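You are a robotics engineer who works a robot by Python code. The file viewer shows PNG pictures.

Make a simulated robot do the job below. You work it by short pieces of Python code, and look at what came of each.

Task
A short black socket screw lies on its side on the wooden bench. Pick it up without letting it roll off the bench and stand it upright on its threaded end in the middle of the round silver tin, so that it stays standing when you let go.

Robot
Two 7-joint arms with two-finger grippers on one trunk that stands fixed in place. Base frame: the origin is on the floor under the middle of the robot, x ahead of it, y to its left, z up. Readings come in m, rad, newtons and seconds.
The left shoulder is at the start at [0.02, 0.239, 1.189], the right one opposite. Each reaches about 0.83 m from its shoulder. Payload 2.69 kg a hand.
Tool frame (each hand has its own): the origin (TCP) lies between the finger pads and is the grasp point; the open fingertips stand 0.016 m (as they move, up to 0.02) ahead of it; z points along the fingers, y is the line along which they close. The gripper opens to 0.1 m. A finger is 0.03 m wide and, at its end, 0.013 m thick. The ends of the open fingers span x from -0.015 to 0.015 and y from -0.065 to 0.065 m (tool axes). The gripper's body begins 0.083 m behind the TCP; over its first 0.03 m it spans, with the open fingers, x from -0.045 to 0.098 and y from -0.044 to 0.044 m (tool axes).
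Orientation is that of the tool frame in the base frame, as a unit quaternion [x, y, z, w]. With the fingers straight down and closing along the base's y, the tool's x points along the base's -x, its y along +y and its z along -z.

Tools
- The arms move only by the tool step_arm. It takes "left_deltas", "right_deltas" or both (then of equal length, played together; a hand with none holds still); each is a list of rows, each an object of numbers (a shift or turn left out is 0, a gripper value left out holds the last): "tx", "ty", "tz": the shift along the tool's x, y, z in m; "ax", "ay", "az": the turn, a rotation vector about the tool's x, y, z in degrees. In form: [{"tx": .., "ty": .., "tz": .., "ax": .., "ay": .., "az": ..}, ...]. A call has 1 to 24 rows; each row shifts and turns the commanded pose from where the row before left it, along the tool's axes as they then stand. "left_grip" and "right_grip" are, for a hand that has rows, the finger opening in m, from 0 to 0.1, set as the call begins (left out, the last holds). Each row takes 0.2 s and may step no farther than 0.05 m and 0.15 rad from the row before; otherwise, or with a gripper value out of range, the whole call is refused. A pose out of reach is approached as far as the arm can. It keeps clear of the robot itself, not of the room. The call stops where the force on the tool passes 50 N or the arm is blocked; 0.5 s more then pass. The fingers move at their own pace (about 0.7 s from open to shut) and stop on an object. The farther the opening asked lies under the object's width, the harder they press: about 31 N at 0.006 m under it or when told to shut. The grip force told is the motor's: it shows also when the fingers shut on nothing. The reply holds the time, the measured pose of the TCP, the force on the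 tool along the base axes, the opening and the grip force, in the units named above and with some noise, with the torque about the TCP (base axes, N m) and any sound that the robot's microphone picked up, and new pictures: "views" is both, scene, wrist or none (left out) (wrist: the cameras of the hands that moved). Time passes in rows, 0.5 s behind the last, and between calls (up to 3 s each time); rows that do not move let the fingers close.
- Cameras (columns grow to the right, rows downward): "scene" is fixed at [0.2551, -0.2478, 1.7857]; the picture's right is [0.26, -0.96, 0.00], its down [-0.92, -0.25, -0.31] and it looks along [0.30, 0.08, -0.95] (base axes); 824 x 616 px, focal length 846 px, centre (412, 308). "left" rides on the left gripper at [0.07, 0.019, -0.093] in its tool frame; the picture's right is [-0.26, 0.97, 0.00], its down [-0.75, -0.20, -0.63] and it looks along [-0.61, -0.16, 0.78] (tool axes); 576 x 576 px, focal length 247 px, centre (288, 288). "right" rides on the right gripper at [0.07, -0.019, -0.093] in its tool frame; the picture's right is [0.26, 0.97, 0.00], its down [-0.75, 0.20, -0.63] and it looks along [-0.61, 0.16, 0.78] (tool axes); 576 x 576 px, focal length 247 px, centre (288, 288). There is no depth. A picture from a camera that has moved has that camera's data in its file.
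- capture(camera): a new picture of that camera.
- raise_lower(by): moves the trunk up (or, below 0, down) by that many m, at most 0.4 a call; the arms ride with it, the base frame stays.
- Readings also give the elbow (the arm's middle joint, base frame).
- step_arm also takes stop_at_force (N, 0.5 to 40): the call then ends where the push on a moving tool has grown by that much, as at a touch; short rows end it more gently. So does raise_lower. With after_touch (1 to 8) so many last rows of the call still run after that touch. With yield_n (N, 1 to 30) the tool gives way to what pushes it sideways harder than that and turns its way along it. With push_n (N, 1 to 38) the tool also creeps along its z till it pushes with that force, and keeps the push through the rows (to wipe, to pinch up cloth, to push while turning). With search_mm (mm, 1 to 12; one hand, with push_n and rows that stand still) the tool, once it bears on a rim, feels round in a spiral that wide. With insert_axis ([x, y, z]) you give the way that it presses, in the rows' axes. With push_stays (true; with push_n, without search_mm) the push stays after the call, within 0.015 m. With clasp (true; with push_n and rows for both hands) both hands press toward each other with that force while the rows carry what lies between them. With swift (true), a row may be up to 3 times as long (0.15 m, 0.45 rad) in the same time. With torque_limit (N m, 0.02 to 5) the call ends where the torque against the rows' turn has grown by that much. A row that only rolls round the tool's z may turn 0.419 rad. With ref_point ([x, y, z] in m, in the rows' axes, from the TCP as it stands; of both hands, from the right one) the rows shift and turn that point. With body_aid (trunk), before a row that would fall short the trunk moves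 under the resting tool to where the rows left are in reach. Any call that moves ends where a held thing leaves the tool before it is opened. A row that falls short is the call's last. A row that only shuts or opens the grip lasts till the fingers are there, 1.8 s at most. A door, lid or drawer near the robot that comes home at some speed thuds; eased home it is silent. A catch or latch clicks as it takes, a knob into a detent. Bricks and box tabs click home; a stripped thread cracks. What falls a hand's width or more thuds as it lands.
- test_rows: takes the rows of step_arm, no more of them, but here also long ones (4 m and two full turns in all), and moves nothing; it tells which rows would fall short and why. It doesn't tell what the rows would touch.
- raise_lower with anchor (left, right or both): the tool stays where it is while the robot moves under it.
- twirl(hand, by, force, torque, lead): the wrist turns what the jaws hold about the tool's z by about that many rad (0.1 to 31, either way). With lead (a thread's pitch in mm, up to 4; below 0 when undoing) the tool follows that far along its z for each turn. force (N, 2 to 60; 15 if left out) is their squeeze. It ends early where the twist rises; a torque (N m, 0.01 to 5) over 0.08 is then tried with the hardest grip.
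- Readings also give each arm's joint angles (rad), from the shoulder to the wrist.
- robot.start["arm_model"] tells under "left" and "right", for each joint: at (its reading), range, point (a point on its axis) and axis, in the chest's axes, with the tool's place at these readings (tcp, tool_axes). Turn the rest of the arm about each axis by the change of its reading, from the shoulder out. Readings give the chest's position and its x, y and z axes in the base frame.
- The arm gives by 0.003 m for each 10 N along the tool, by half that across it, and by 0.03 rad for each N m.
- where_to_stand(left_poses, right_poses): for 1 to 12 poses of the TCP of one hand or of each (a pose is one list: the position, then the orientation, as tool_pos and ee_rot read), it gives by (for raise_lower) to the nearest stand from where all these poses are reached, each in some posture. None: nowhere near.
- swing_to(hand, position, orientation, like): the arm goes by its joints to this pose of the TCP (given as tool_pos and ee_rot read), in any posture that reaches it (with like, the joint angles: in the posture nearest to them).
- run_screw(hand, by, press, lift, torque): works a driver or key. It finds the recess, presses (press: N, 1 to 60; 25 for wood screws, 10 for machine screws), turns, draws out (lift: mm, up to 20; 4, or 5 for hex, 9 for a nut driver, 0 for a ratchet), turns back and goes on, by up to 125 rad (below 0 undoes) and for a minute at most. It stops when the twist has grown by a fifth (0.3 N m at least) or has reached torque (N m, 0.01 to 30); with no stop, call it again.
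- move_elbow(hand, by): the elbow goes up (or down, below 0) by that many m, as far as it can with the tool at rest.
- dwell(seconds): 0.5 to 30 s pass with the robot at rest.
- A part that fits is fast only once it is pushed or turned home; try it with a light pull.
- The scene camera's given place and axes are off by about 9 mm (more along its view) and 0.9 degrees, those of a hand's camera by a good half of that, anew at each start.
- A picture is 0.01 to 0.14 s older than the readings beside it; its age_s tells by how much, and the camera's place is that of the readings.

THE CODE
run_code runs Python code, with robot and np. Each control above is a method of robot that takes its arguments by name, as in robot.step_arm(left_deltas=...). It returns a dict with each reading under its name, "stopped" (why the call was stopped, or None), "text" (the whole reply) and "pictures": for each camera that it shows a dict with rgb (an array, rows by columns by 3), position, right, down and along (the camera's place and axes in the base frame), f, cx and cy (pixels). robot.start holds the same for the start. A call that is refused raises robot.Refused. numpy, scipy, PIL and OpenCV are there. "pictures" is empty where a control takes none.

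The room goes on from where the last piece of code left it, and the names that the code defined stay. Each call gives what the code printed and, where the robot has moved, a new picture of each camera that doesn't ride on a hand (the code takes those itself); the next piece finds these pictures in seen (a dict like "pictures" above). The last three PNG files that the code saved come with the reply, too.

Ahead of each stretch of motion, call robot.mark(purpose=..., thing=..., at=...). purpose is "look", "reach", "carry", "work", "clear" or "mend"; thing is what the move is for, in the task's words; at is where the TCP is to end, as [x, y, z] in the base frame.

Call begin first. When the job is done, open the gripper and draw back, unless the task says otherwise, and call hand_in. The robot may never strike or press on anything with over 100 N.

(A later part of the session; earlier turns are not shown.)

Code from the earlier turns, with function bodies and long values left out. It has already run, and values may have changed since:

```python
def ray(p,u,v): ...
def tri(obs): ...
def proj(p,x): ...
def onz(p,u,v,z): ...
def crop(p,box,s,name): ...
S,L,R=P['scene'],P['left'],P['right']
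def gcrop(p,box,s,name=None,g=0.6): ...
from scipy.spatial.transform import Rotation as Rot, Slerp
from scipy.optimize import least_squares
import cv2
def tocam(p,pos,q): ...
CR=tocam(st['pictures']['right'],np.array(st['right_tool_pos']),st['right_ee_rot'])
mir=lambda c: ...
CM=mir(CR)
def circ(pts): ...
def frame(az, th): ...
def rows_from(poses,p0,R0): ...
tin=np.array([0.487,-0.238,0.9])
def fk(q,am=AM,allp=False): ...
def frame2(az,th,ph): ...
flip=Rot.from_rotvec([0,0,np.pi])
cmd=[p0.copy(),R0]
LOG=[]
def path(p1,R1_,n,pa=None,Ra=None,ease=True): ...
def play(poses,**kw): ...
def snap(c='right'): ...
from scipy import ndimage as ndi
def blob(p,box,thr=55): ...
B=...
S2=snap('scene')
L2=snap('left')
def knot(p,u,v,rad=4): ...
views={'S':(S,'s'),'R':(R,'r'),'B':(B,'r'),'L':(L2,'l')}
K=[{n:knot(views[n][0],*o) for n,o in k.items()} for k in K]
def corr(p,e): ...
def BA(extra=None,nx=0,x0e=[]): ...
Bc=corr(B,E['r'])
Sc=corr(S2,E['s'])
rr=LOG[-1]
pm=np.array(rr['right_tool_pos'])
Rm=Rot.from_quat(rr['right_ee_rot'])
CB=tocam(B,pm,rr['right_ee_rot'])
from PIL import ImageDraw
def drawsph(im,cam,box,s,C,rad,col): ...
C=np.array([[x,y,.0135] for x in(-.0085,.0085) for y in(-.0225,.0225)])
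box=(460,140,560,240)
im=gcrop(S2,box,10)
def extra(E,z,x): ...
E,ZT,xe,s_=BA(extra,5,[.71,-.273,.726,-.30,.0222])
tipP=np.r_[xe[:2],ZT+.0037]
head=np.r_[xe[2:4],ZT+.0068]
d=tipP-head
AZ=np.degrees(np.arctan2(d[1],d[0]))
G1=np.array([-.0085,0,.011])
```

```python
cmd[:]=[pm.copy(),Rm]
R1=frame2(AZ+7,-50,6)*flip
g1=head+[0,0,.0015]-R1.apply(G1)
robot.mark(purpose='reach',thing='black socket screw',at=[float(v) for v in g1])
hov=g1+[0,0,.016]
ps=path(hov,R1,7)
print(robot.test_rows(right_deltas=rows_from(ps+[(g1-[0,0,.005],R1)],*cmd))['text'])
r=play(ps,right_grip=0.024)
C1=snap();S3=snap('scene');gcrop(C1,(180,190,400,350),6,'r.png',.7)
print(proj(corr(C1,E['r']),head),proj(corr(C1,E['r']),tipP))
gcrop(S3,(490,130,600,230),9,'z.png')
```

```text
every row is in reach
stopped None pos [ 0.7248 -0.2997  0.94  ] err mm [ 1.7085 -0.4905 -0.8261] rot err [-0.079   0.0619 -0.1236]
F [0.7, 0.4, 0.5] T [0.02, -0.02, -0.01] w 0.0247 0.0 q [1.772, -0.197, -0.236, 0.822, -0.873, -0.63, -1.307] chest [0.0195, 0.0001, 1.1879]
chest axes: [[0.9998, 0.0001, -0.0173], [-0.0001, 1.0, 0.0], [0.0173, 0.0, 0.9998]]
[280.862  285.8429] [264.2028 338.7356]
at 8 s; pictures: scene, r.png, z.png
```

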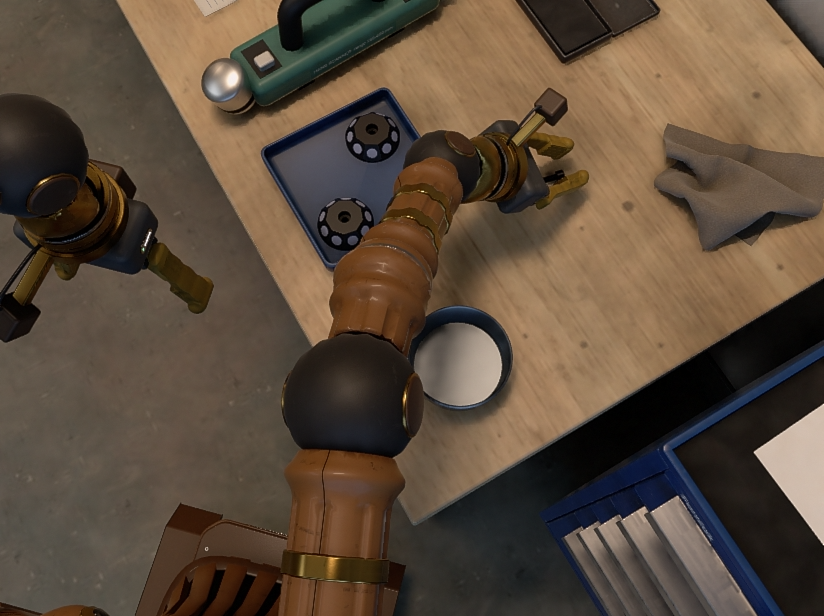

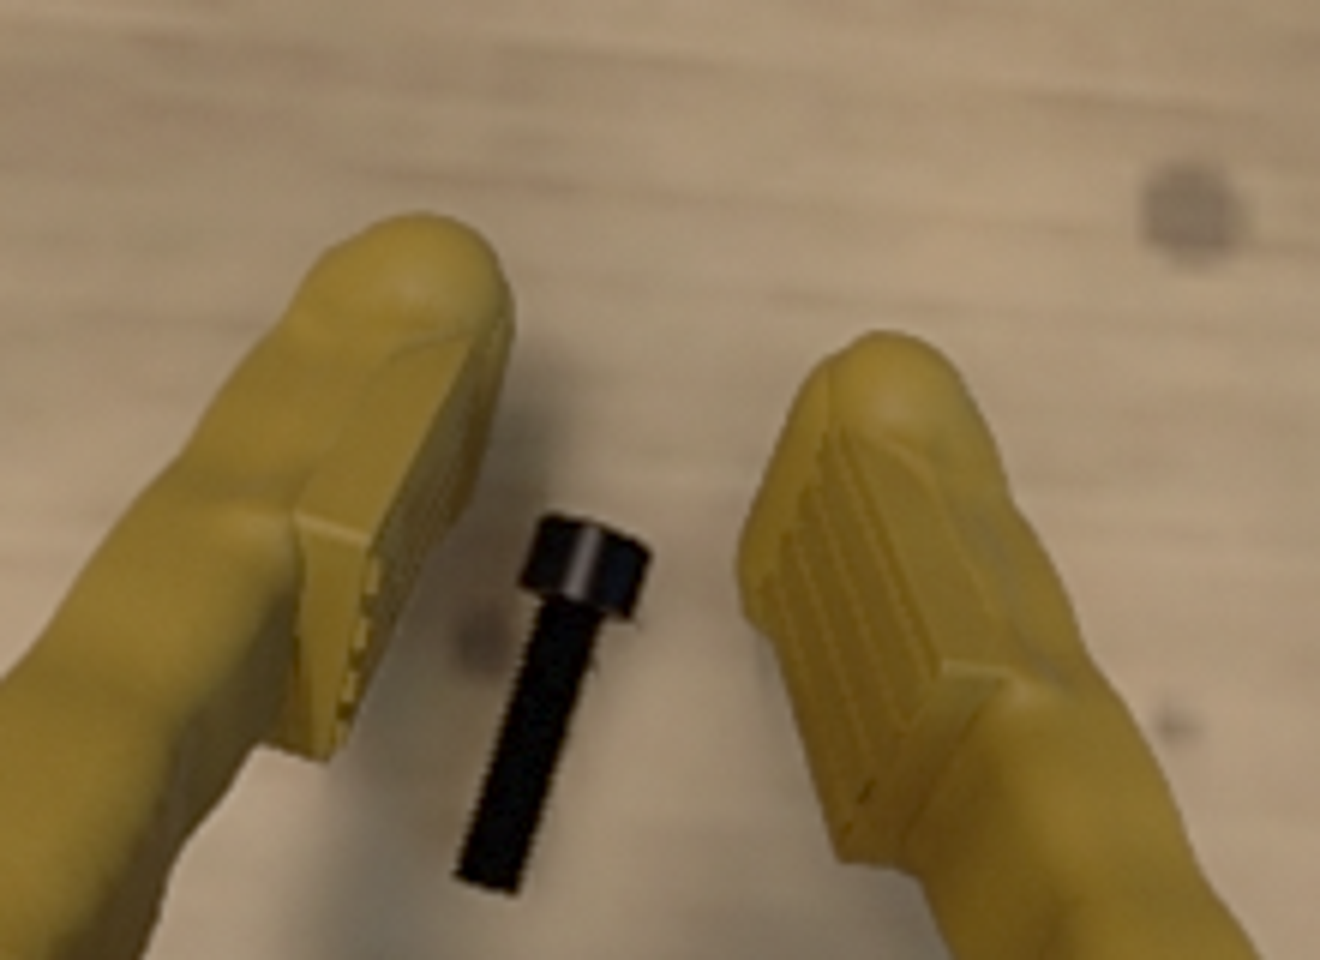

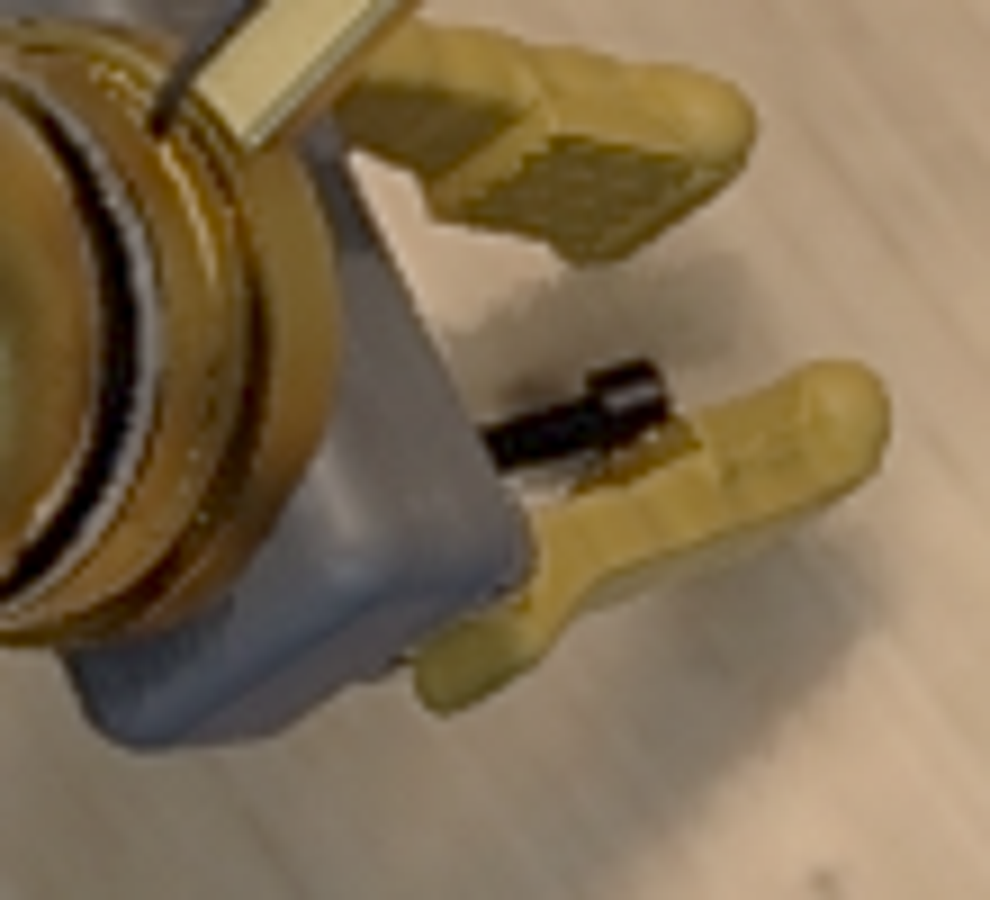

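```python
def avg(c='right',n=5):
    ps=[snap(c) for _ in range(n)];q=dict(ps[-1])
    q['rgb']=np.mean([p['rgb'] for p in ps],0).round().astype(np.uint8)
    for k in['position','right','down','along']: q[k]=np.mean([p[k] for p in ps],0)
    print('cam pos sd mm',np.std([p['position'] for p in ps],0)*1e3,q['position'])
    return q
print(C1['position']);C1=avg();print(blob(C1,(250,270,295,345),30))
def toolpose(p):
    Mb=np.c_[p['right'],p['down'],p['along']];Mt=np.c_[CB['right'],CB['down'],CB['along']]
    Rr=Rot.from_matrix(Mb@Mt.T);return p['position']-Rr.apply(CB['position']),Rr
print(toolpose(C1)[0])
C1c=corr(C1,E['r']);print(proj(C1c,head),proj(C1c,tipP))
for i in(0,4):
    X=np.r_[s_.x[19+2*i:21+2*i],ZT];u=proj(C1c,X);print(u,knot(C1,*u,11 if i==0 else 5))
box=(180,190,400,350);im=gcrop(C1,box,6)
C=np.array([[x,y,.012] for x in(-.0085,.0085) for y in(-.0200,.0200)])
drawsph(im,corr(CB,E['r']),box,6,C,.0065,'red');im.save('r.png')
gcrop(C1,(235,265,315,345),14,'z.png')
```

```text
[ 0.7143 -0.2746  1.0531]
cam pos sd mm [0. 0. 0.] [ 0.7143 -0.2746  1.0531]
(np.float64(270.965206185567), np.float64(305.1984536082474), 776)
[ 0.7248 -0.2999  0.9387]
[280.862  285.8429] [264.2028 338.7356]
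[382.1455 226.1111] (np.float64(378.51688229949775), np.float64(225.71818589011946))
[379.599  312.6139] (np.float64(371.53671463520266), np.float64(315.8373217744565))
at 8 s; pictures: r.png, z.png
```

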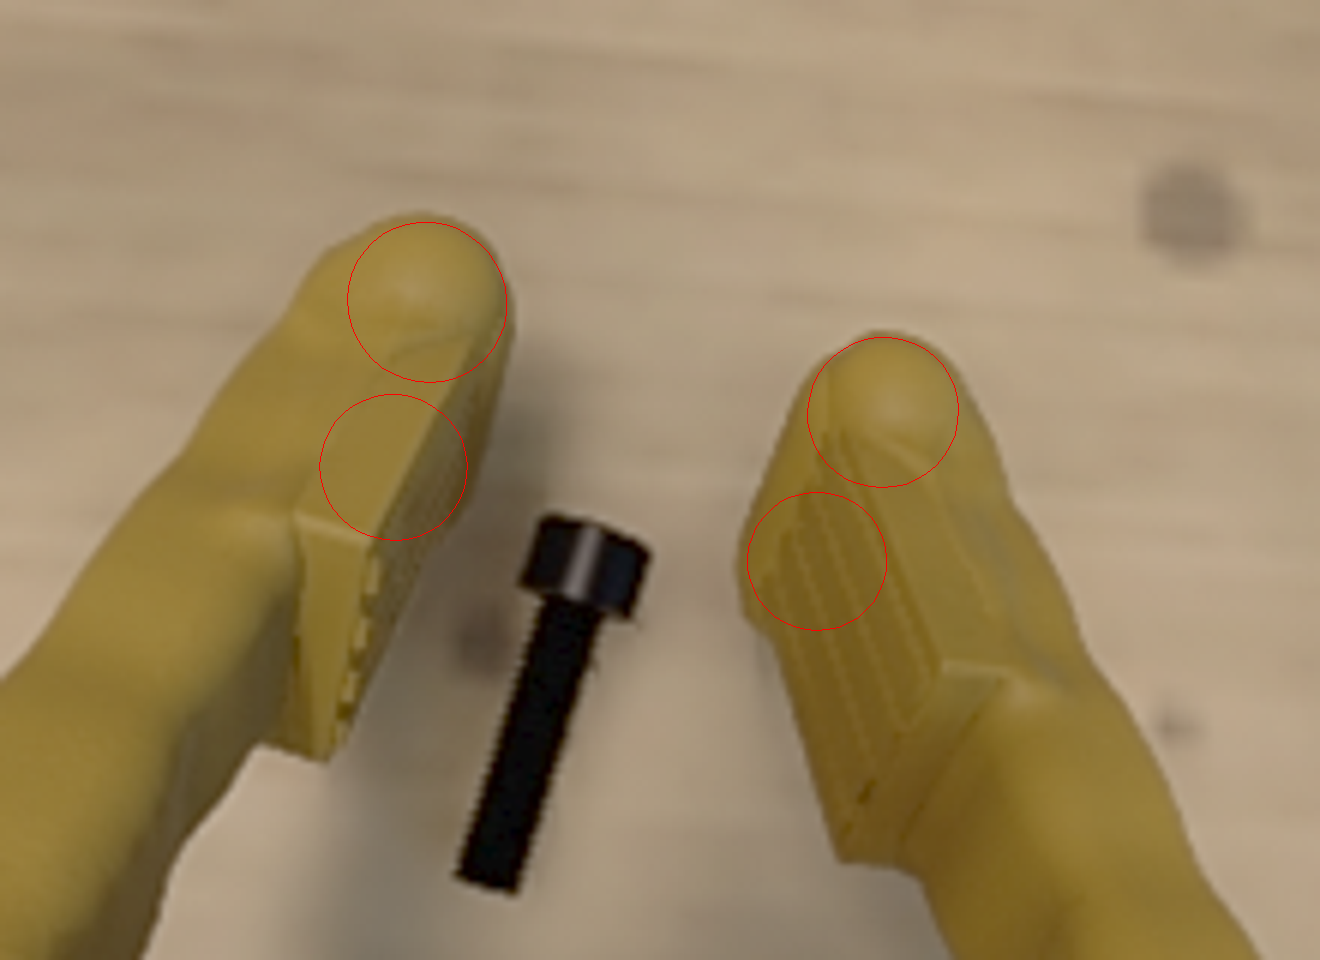

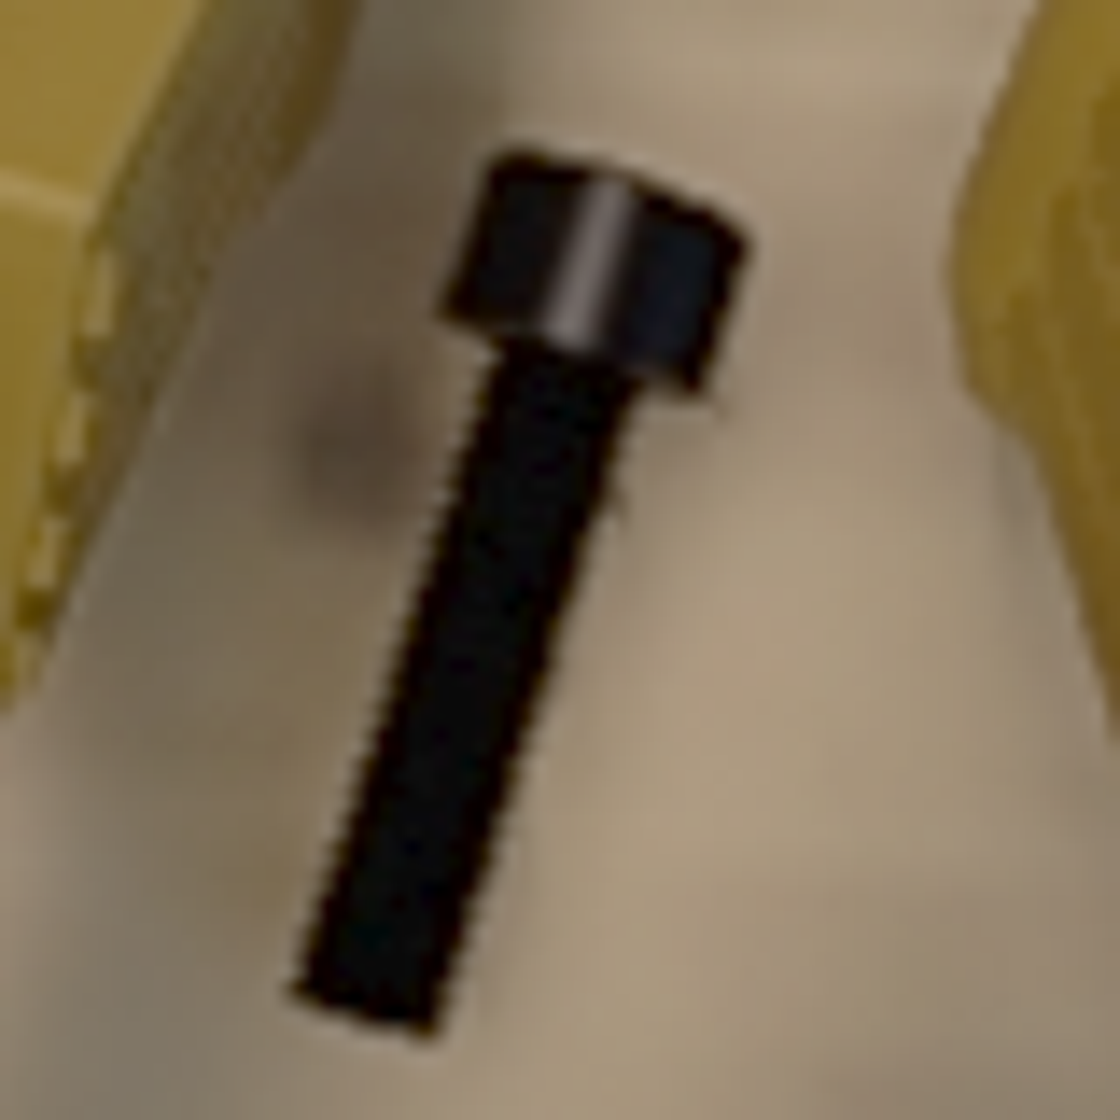

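```python
hd=onz(C1c,277.6,284.4,ZT+.0065);pt,Rt=toolpose(C1)
sv=np.array([np.cos(np.radians(AZ)),np.sin(np.radians(AZ)),0])
dl=hd+sv*.0003-(pt+Rt.apply(G1));print(hd,dl)
base=cmd[0]+[dl[0],dl[1],0]
dtouch=(ZT+.0086)-(pt+Rt.apply([-.0085,0,.012]))[2];print(dtouch)
zs=[-.004,-.008,dtouch+.004]+list(dtouch+.003-.001*np.arange(8))
ps=[(base+[0,0,z],R1) for z in zs]
r=play(ps,stop_at_force=2.5)
print(r['text'])
C2=avg();gcrop(C2,(180,190,400,350),6,'r.png',.7);print(toolpose(C2)[0])
```

```text
[ 0.728  -0.2999  0.9095] [ 0.0001  0.0018 -0.0157]
-0.012937379990948017
stopped None pos [ 0.724  -0.2984  0.9221] err mm [ 0.7865 -0.9994 -1.7887] rot err [ 0.0128  0.0136 -0.0779]
F [-0.9, -0.7, -0.1] T [-0.01, -0.03, 0.03] w 0.0247 0.0 q [1.726, -0.199, -0.244, 0.785, -0.876, -0.632, -1.29] chest [0.0195, -0.0, 1.1879]
chest axes: [[0.9998, 0.0, -0.0173], [0.0, 1.0, 0.0], [0.0173, 0.0, 0.9998]]
clock: 10.6
left_tool_pos: [0.4293, 0.0345, 1.1304]
left_ee_rot: [0.0, 1.0, 0.002, -0.001]
left_force: [-0.3, -0.1, 0.5]
left_wrist_torque: [-0.02, 0.0, 0.0]
left_width: 0.0998
left_finger_force: 0.0
left_joint angles: [2.695, -0.115, 0.539, 1.653, -0.166, -1.04, 0.62]
left_elbow: [0.1802, 0.1874, 1.4634]
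right_tool_pos: [0.724, -0.2984, 0.9221]
right_ee_rot: [0.801, -0.422, 0.399, 0.145]
right_force: [-0.9, -0.7, -0.1]
right_wrist_torque: [-0.01, -0.03, 0.03]
right_width: 0.0247
right_finger_force: 0.0
right_joint angles: [1.726, -0.199, -0.244, 0.785, -0.876, -0.632, -1.29]
right_elbow: [0.3376, -0.1807, 1.2112]
right joints allow a turn about the tool's z of: [4.014, -1.571]
trunk travel left (down, up): [-0.416, 0.274]
chest position: [0.0195, -0.0, 1.1879]
chest axes: [[0.9998, 0.0, -0.0173], [0.0, 1.0, 0.0], [0.0173, 0.0, 0.9998]]
cam pos sd mm [0. 0. 0.] [ 0.714  -0.2731  1.0366]
[ 0.7243 -0.2984  0.9222]
at 11 s; pictures: scene, r.png
```

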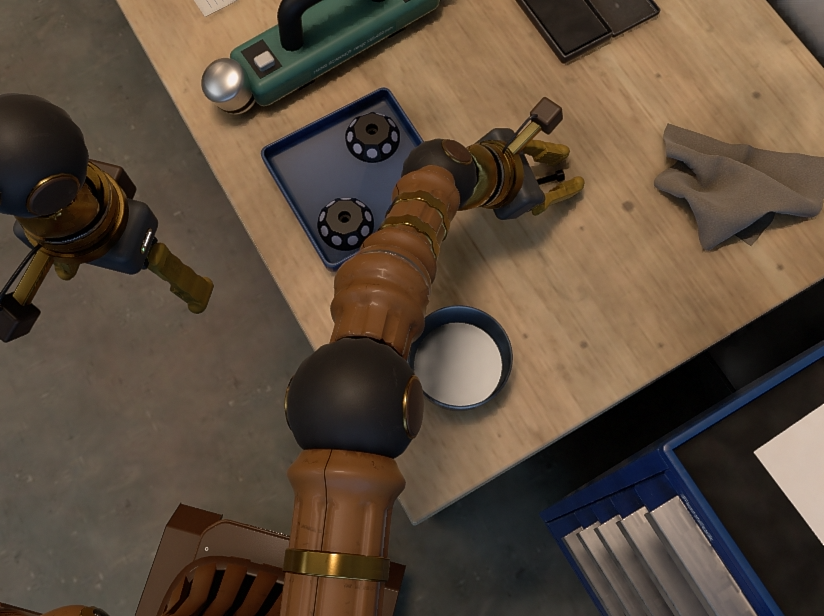

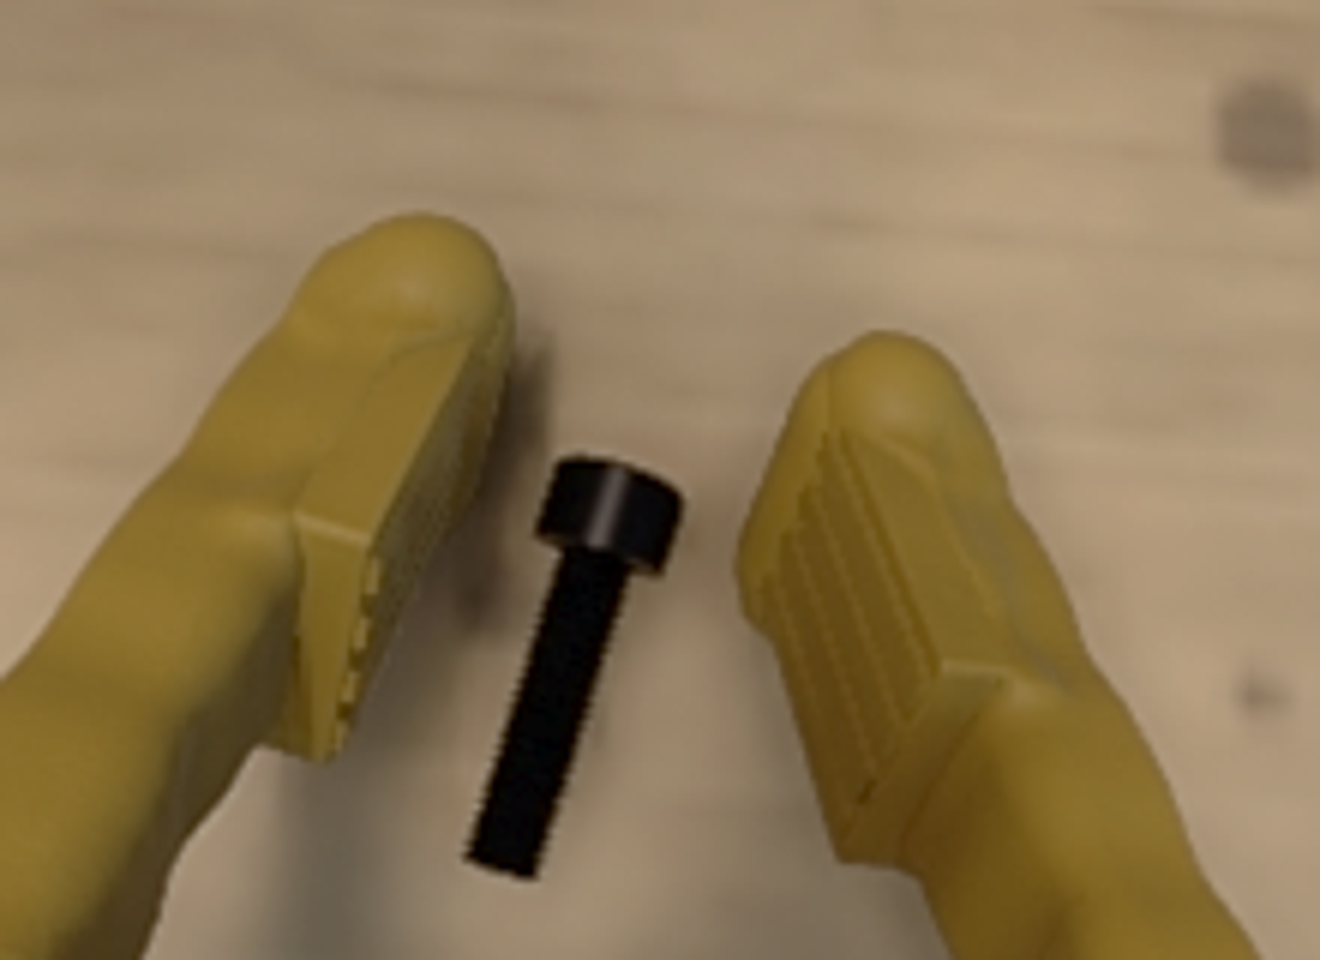

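```python
C2c=corr(C2,E['r'])
f6=lambda u,v:(180+u/6,190+v/6)
print(tri([(C1c,*knot(C1,*f6(1191,214),11)),(C2c,*knot(C2,*f6(1270,133),12))]))
print(tri([(C1c,*f6(1172,722)),(C2c,*f6(1255,692))]))
print(tri([(C1c,*f6(488,883)),(C2c,*f6(503,868))]))
def rect(p,z,x0,x1,y0,y1,res=.0005):
    X,Y=np.meshgrid(np.arange(x0,x1,res),np.arange(y0,y1,res));u=proj(p,np.stack([X,Y,np.full_like(X,z)],-1))-.5
    return cv2.remap(p['rgb'],u[...,0].astype(np.float32),u[...,1].astype(np.float32),cv2.INTER_CUBIC)
for z in[.895,.899,.903]:
    ims=[rect(p,z,.66,.84,-.40,-.335).astype(np.float32).mean(2) for p in(Bc,C1c,C2c)]
    ims=[(ndi.gaussian_filter(i,1.5)/ndi.gaussian_filter(i,10)).astype(np.float32) for i in ims]
    for a,b in[(0,2),(1,2)]:
        cc,W=cv2.findTransformECC(ims[a],ims[b],np.eye(2,3,dtype=np.float32),cv2.MOTION_AFFINE,(3,200,1e-6));print(z,a,b,round(cc,3),W.ravel())
gcrop(C2,(0,0,576,576),2,'r.png',.7);S3=snap('scene');gcrop(S3,(500,130,600,230),10,'z.png')
```

```text
(array([ 0.7126, -0.3814,  0.9036]), [array([0.2, 0.2]), array([-0.2, -0.2])])
(array([ 0.6738, -0.3368,  0.903 ]), [array([0. , 0.2]), array([-0.1, -0.2])])
(array([ 0.7111, -0.2718,  0.9357]), [array([0.2, 0.3]), array([-0.3, -0.3])])
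code18:12: RuntimeWarning: invalid value encountered in divide
  ims=[(ndi.gaussian_filter(i,1.5)/ndi.gaussian_filter(i,10)).astype(np.float32) for i in ims]
Traceback (most recent call last):
  File "code18", line 14, in <module>
    cc,W=cv2.findTransformECC(ims[a],ims[b],np.eye(2,3,dtype=np.float32),cv2.MOTION_AFFINE,(3,200,1e-6));print(z,a,b,round(cc,3),W.ravel())
         ~~~~~~~~~~~~~~~~~~~~^^^^^^^^^^^^^^^^^^^^^^^^^^^^^^^^^^^^^^^^^^^^^^^^^^^^^^^^^^^^^^^^^^^^^^^^^^^
cv2.error: OpenCV(4.12.0) /io/opencv/modules/video/src/ecc.cpp:574: error: (-7:Iterations do not converge) NaN encountered. in function 'findTransformECC'
at 11 s; pictures: none, as the robot has not moved
```

```python
base=cmd[0].copy()
r=play([(base+[0,0,-.001*(i+1)],R1) for i in range(9)],stop_at_force=2.5)
C3=avg();gcrop(C3,(180,190,400,350),6,'r.png',.7);print(toolpose(C3)[0])
S3=snap('scene');gcrop(S3,(500,130,600,230),10,'z.png')
```

```text
stopped stopped in row 3 (right hand): the force on the tool changed by as much as was asked; the commanded pose now lies on the row's line, as far along as the tool got pos [ 0.724  -0.2989  0.9221] err mm [ 0.7865 -1.4994  7.2113] rot err [-0.0499 -0.0005 -0.2638]
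F [-0.1, -1.3, 0.9] T [-0.01, 0.0, -0.01] w 0.0247 0.1 q [1.726, -0.199, -0.244, 0.785, -0.876, -0.632, -1.292] chest [0.0195, 0.0001, 1.1879]
stopped in row 3 (right hand): the force on the tool changed by as much as was asked; the commanded pose now lies on the row's line, as far along as the tool got
cam pos sd mm [0. 0. 0.] [ 0.714  -0.2736  1.0366]
[ 0.7243 -0.2989  0.9222]
at 12 s; pictures: scene, r.png, z.png
```

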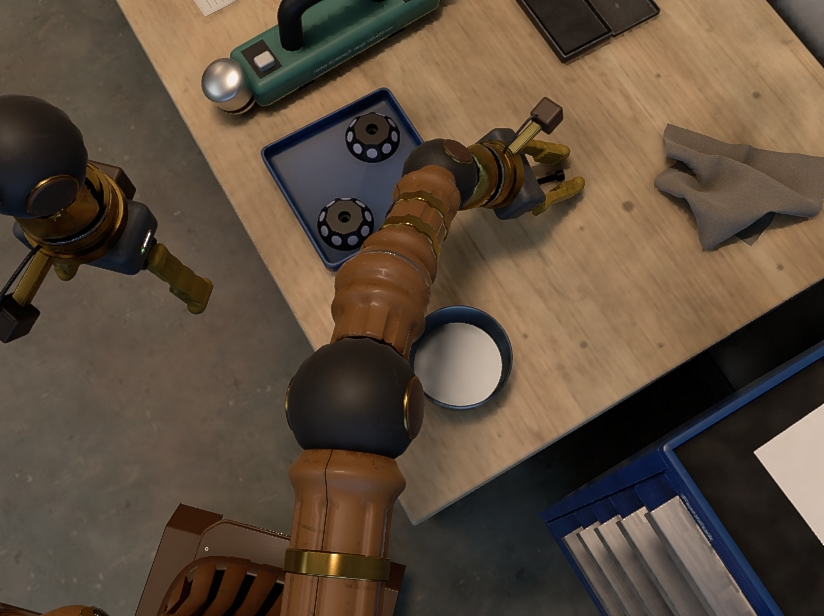

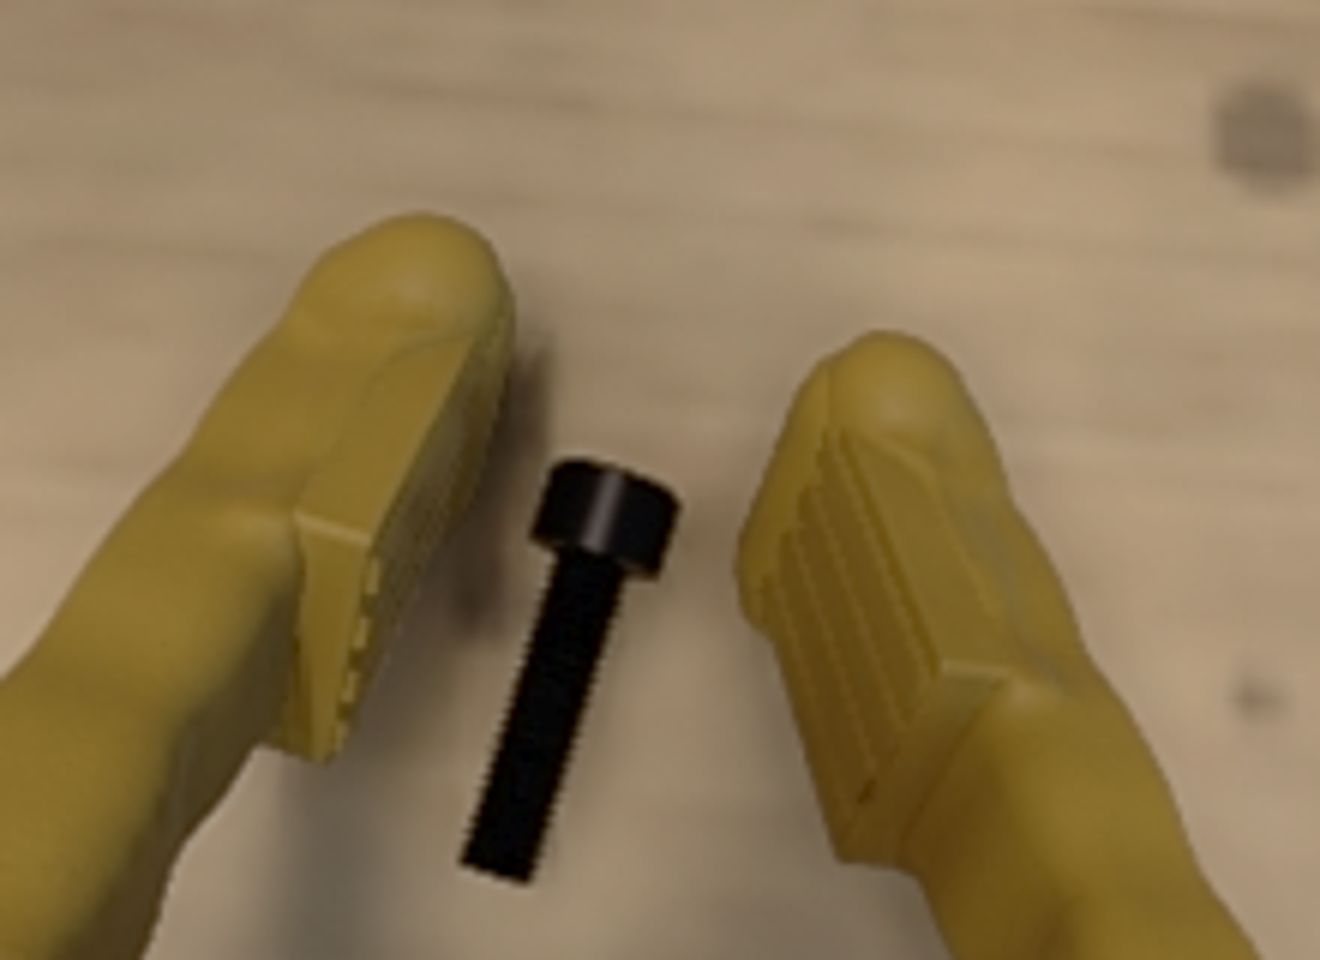

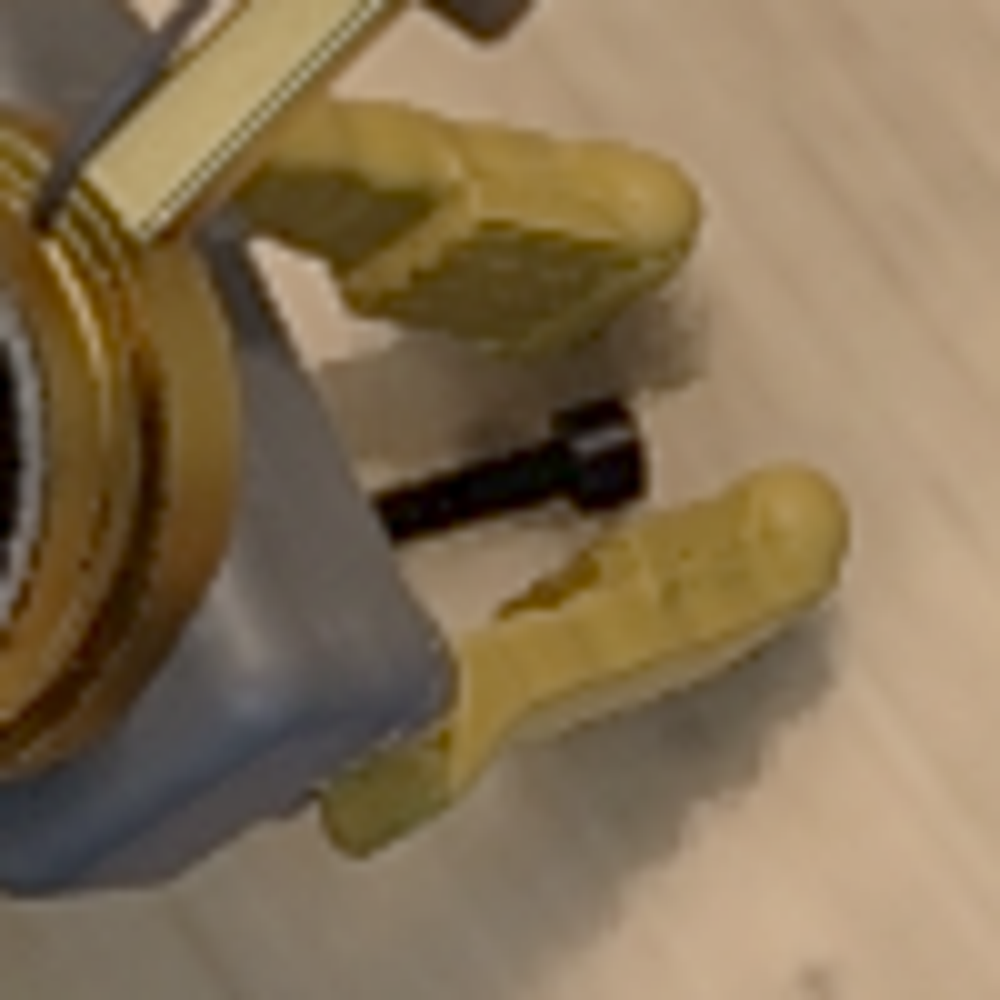

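```python
cmd[:]=[toolpose(C3)[0],R1]
base=cmd[0].copy()
r=play([(base+[0,0,-.0005],R1),(base+[0,0,-.001],R1)],right_grip=0.0165)
r=play([(cmd[0].copy(),R1)]*2,right_grip=0.009)
C4=avg();gcrop(C4,(180,190,400,350),6,'r.png',.7);print(toolpose(C4)[0])
S3=snap('scene');gcrop(S3,(500,130,600,230),10,'z.png')
```

```text
stopped None pos [ 0.7241 -0.2982  0.9217] err mm [-0.1667  0.6986  0.5318] rot err [ 0.0106 -0.11    0.0763]
F [0.2, 0.8, 0.9] T [0.04, 0.03, -0.02] w 0.0166 0.1 q [1.728, -0.201, -0.246, 0.792, -0.878, -0.625, -1.288] chest [0.0196, -0.0, 1.1879]
chest axes: [[0.9998, 0.0, -0.0174], [0.0, 1.0, 0.0], [0.0174, 0.0, 0.9998]]
stopped None pos [ 0.7244 -0.2983  0.9226] err mm [0.1333 0.5986 1.4318] rot err [-0.1226  0.202  -0.186 ]
F [-1.1, 0.0, 2.0] T [0.04, -0.01, -0.03] w 0.0113 4.8 q [1.724, -0.195, -0.239, 0.777, -0.873, -0.639, -1.304] chest [0.0194, 0.0001, 1.1879]
chest axes: [[0.9999, 0.0, -0.0172], [0.0, 1.0, -0.0001], [0.0172, 0.0001, 0.9999]]
cam pos sd mm [0. 0. 0.] [ 0.7143 -0.2732  1.0385]
[ 0.7242 -0.2984  0.924 ]
at 13 s; pictures: scene, r.png, z.png
```

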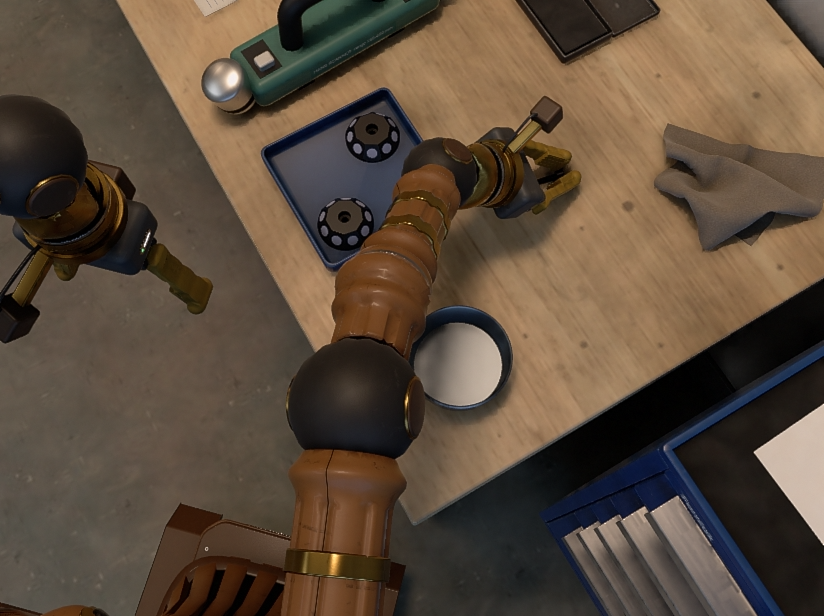

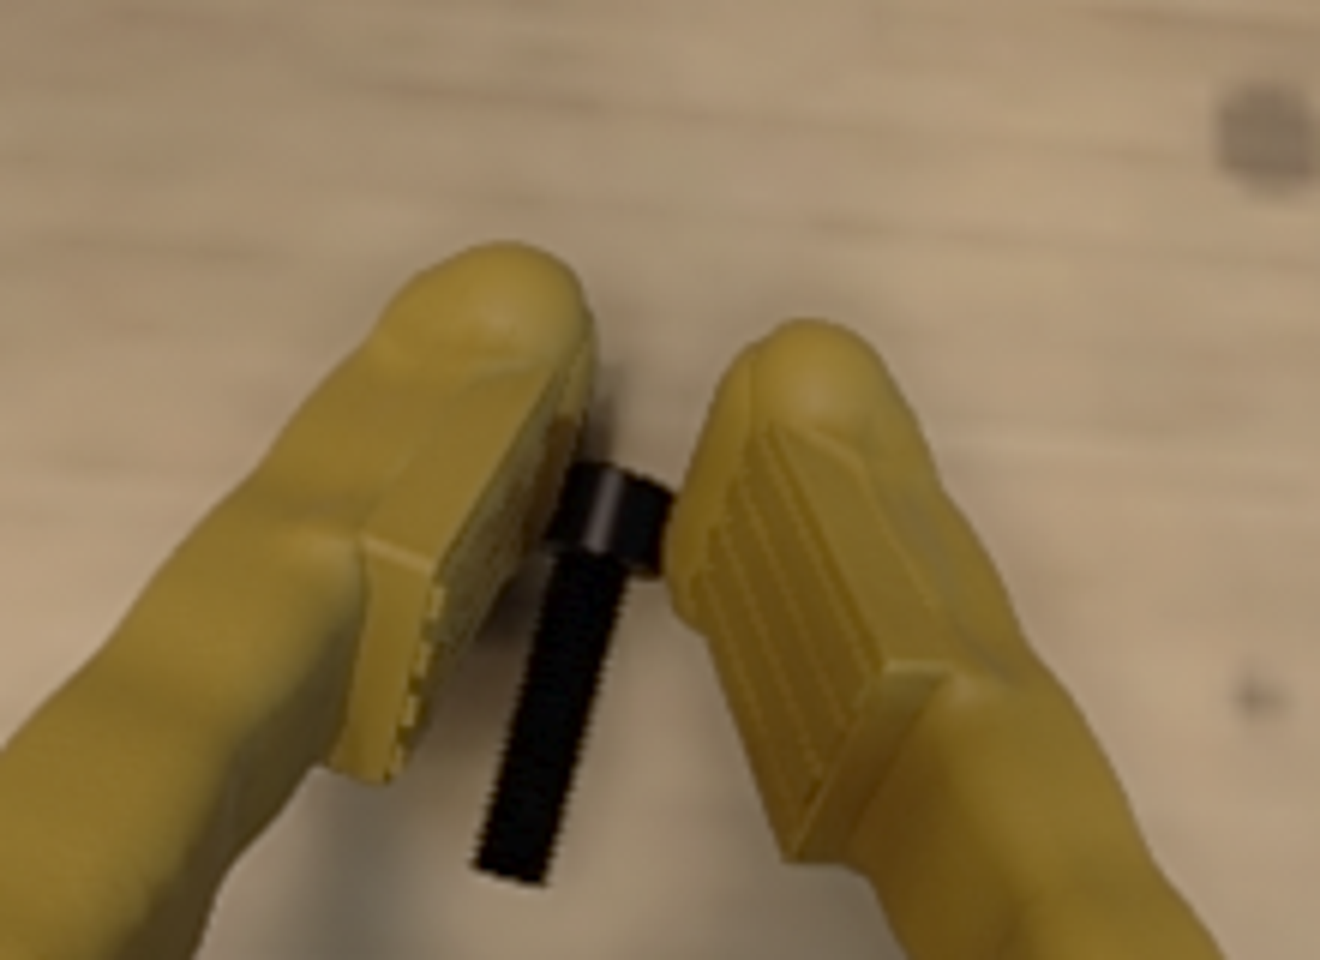

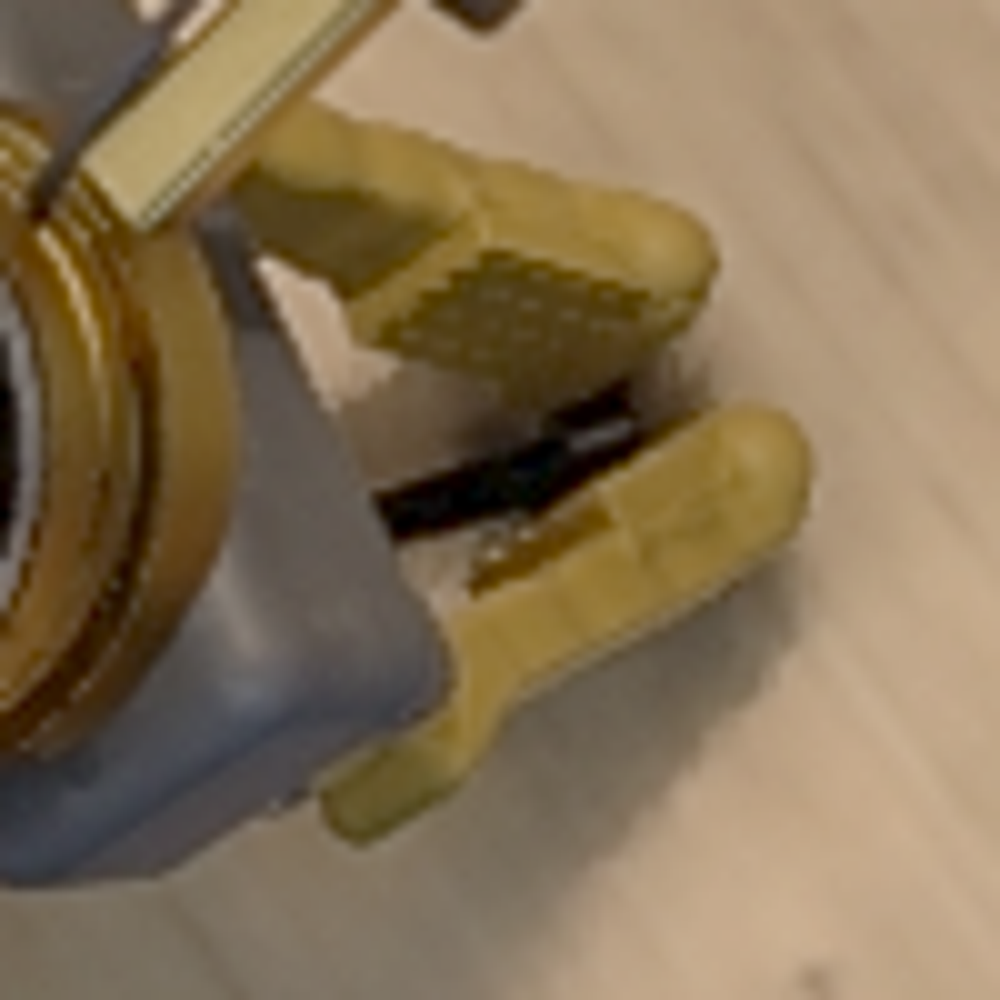

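```python
r=robot.dwell(seconds=0.5)
print({k:v for k,v in r.items() if k.startswith('right') or k.startswith('chest p')})
C5=avg();gcrop(C5,(235,250,325,345),12,'r.png',.6);print(toolpose(C5)[0])
for p in(C2,C3,C4,C5): print(knot(p,*f6(1270,136),12),toolpose(p)[0])
```

```text
{'right_tool_pos': [0.7237, -0.2967, 0.9228], 'right_ee_rot': [0.801, -0.422, 0.398, 0.147], 'right_force': [0.2, -0.1, 1.6], 'right_mean force': [0.12, -0.25, 1.71], 'right_wrist_torque': [-0.01, -0.03, 0.01], 'right_width': 0.0107, 'right_finger_force': 5.3, 'right_joint angles': [1.724, -0.195, -0.239, 0.777, -0.873, -0.639, -1.304], 'right_elbow': [0.3365, -0.1825, 1.2099], 'chest position': [0.0194, 0.0001, 1.1879]}
cam pos sd mm [0. 0. 0.] [ 0.7143 -0.2732  1.0386]
[ 0.7242 -0.2984  0.9241]
(np.float64(391.86437441623696), np.float64(212.5176270149042)) [ 0.7243 -0.2984  0.9222]
(np.float64(391.30582782065187), np.float64(212.90991031112785)) [ 0.7243 -0.2989  0.9222]
(np.float64(391.74368506993335), np.float64(213.17102428362116)) [ 0.7242 -0.2984  0.924 ]
(np.float64(391.75995502423433), np.float64(213.26914901246764)) [ 0.7242 -0.2984  0.9241]
at 14 s; pictures: scene, r.png
```

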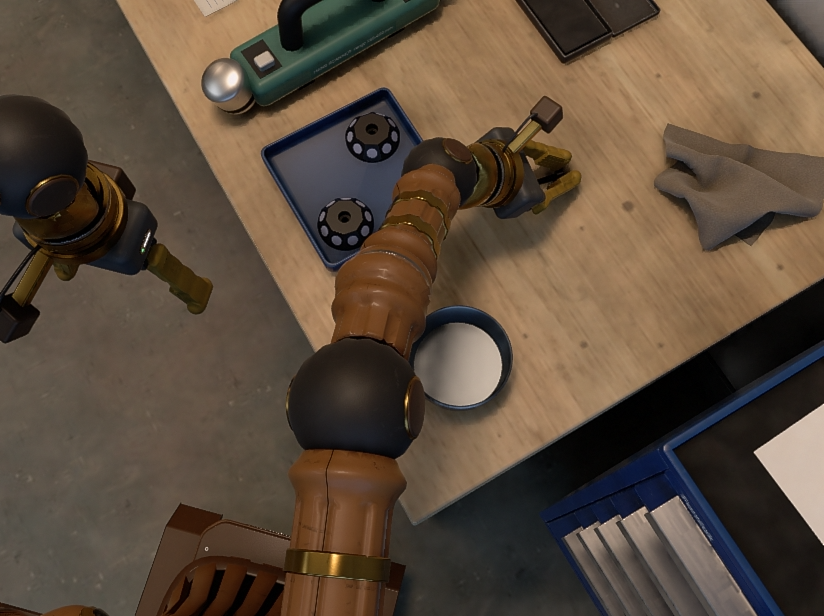

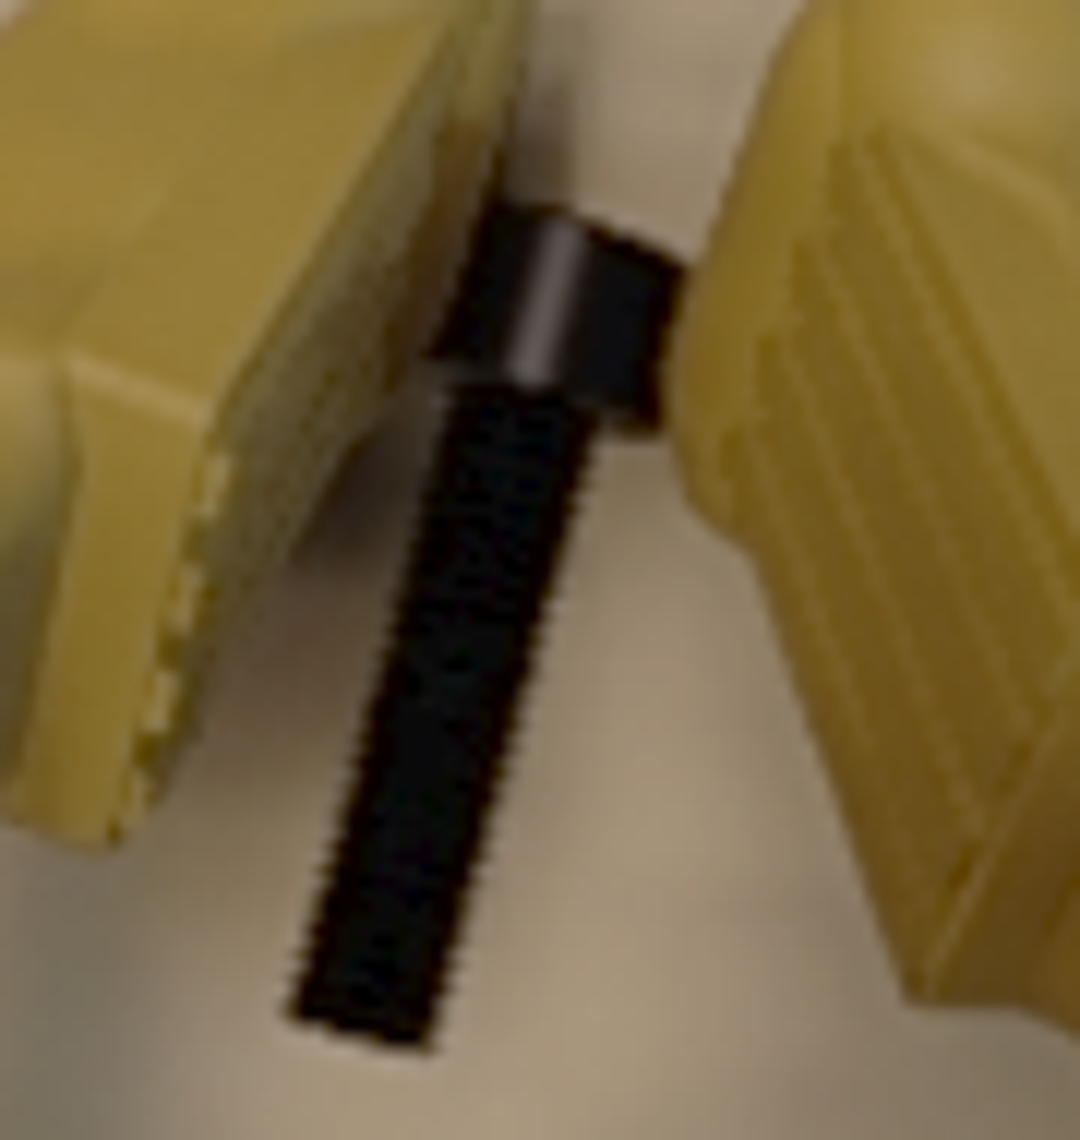

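```python
ZT=0.8995
AZ2=89
h2=np.array([0.592,-0.278,ZT+.008])
R1b=frame2(AZ2,-50,0)*flip;g1b=h2-R1b.apply(G1)
G2=np.array([.0085,0,.011]);R2=frame(AZ2-3,38)*flip;g2=h2-R2.apply(G2)
h0=cmd[0]+R1.apply(G1)
ps=[(cmd[0]+[0,0,.004],R1),(cmd[0]+[-.003,0,.011],R1)]
for (h,Rr) in path(h2+[0,0,.012],R1b,9,pa=h0+[-.003,0,.014],Ra=R1): ps.append((h-Rr.apply(G1),Rr))
Rp=frame(195,38-85)*flip;gp=tin+[0,0,.036]-Rp.apply(G2)
t=robot.test_rows(right_deltas=rows_from(ps+[(g1b,R1b),(g2,R2),(g2+[0,0,.05],R2),(gp+[0,0,.06],Rp),(gp,Rp)],*cmd))['text'];print(t)
if 'short' not in t:
    robot.mark(purpose='carry',thing='black socket screw',at=[float(v) for v in g1b])
    r=play(ps)
    D1=avg();gcrop(D1,(0,0,576,576),2,'r.png',.7);gcrop(D1,(235,250,325,345),12,'z.png',.6)
```

```text
every row is in reach
stopped stopped in row 4 (right hand): the held thing left the tool; the commanded pose is now the measured one pos [ 0.7054 -0.2943  0.9351] err mm [113.3483 -19.2623   2.018 ] rot err [ 1.3216 -5.3165 33.5654]
F [-0.7, -0.7, 0.3] T [-0.04, -0.02, 0.03] w 0.0083 0.1 q [1.792, -0.243, -0.25, 0.887, -0.852, -0.682, -1.229] chest [0.0195, -0.0, 1.1879]
stopped in row 4 (right hand): the held thing left the tool; the commanded pose is now the measured one
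cam pos sd mm [0. 0. 0.] [ 0.6977 -0.2669  1.0501]
at 15 s; pictures: scene, r.png, z.png
```

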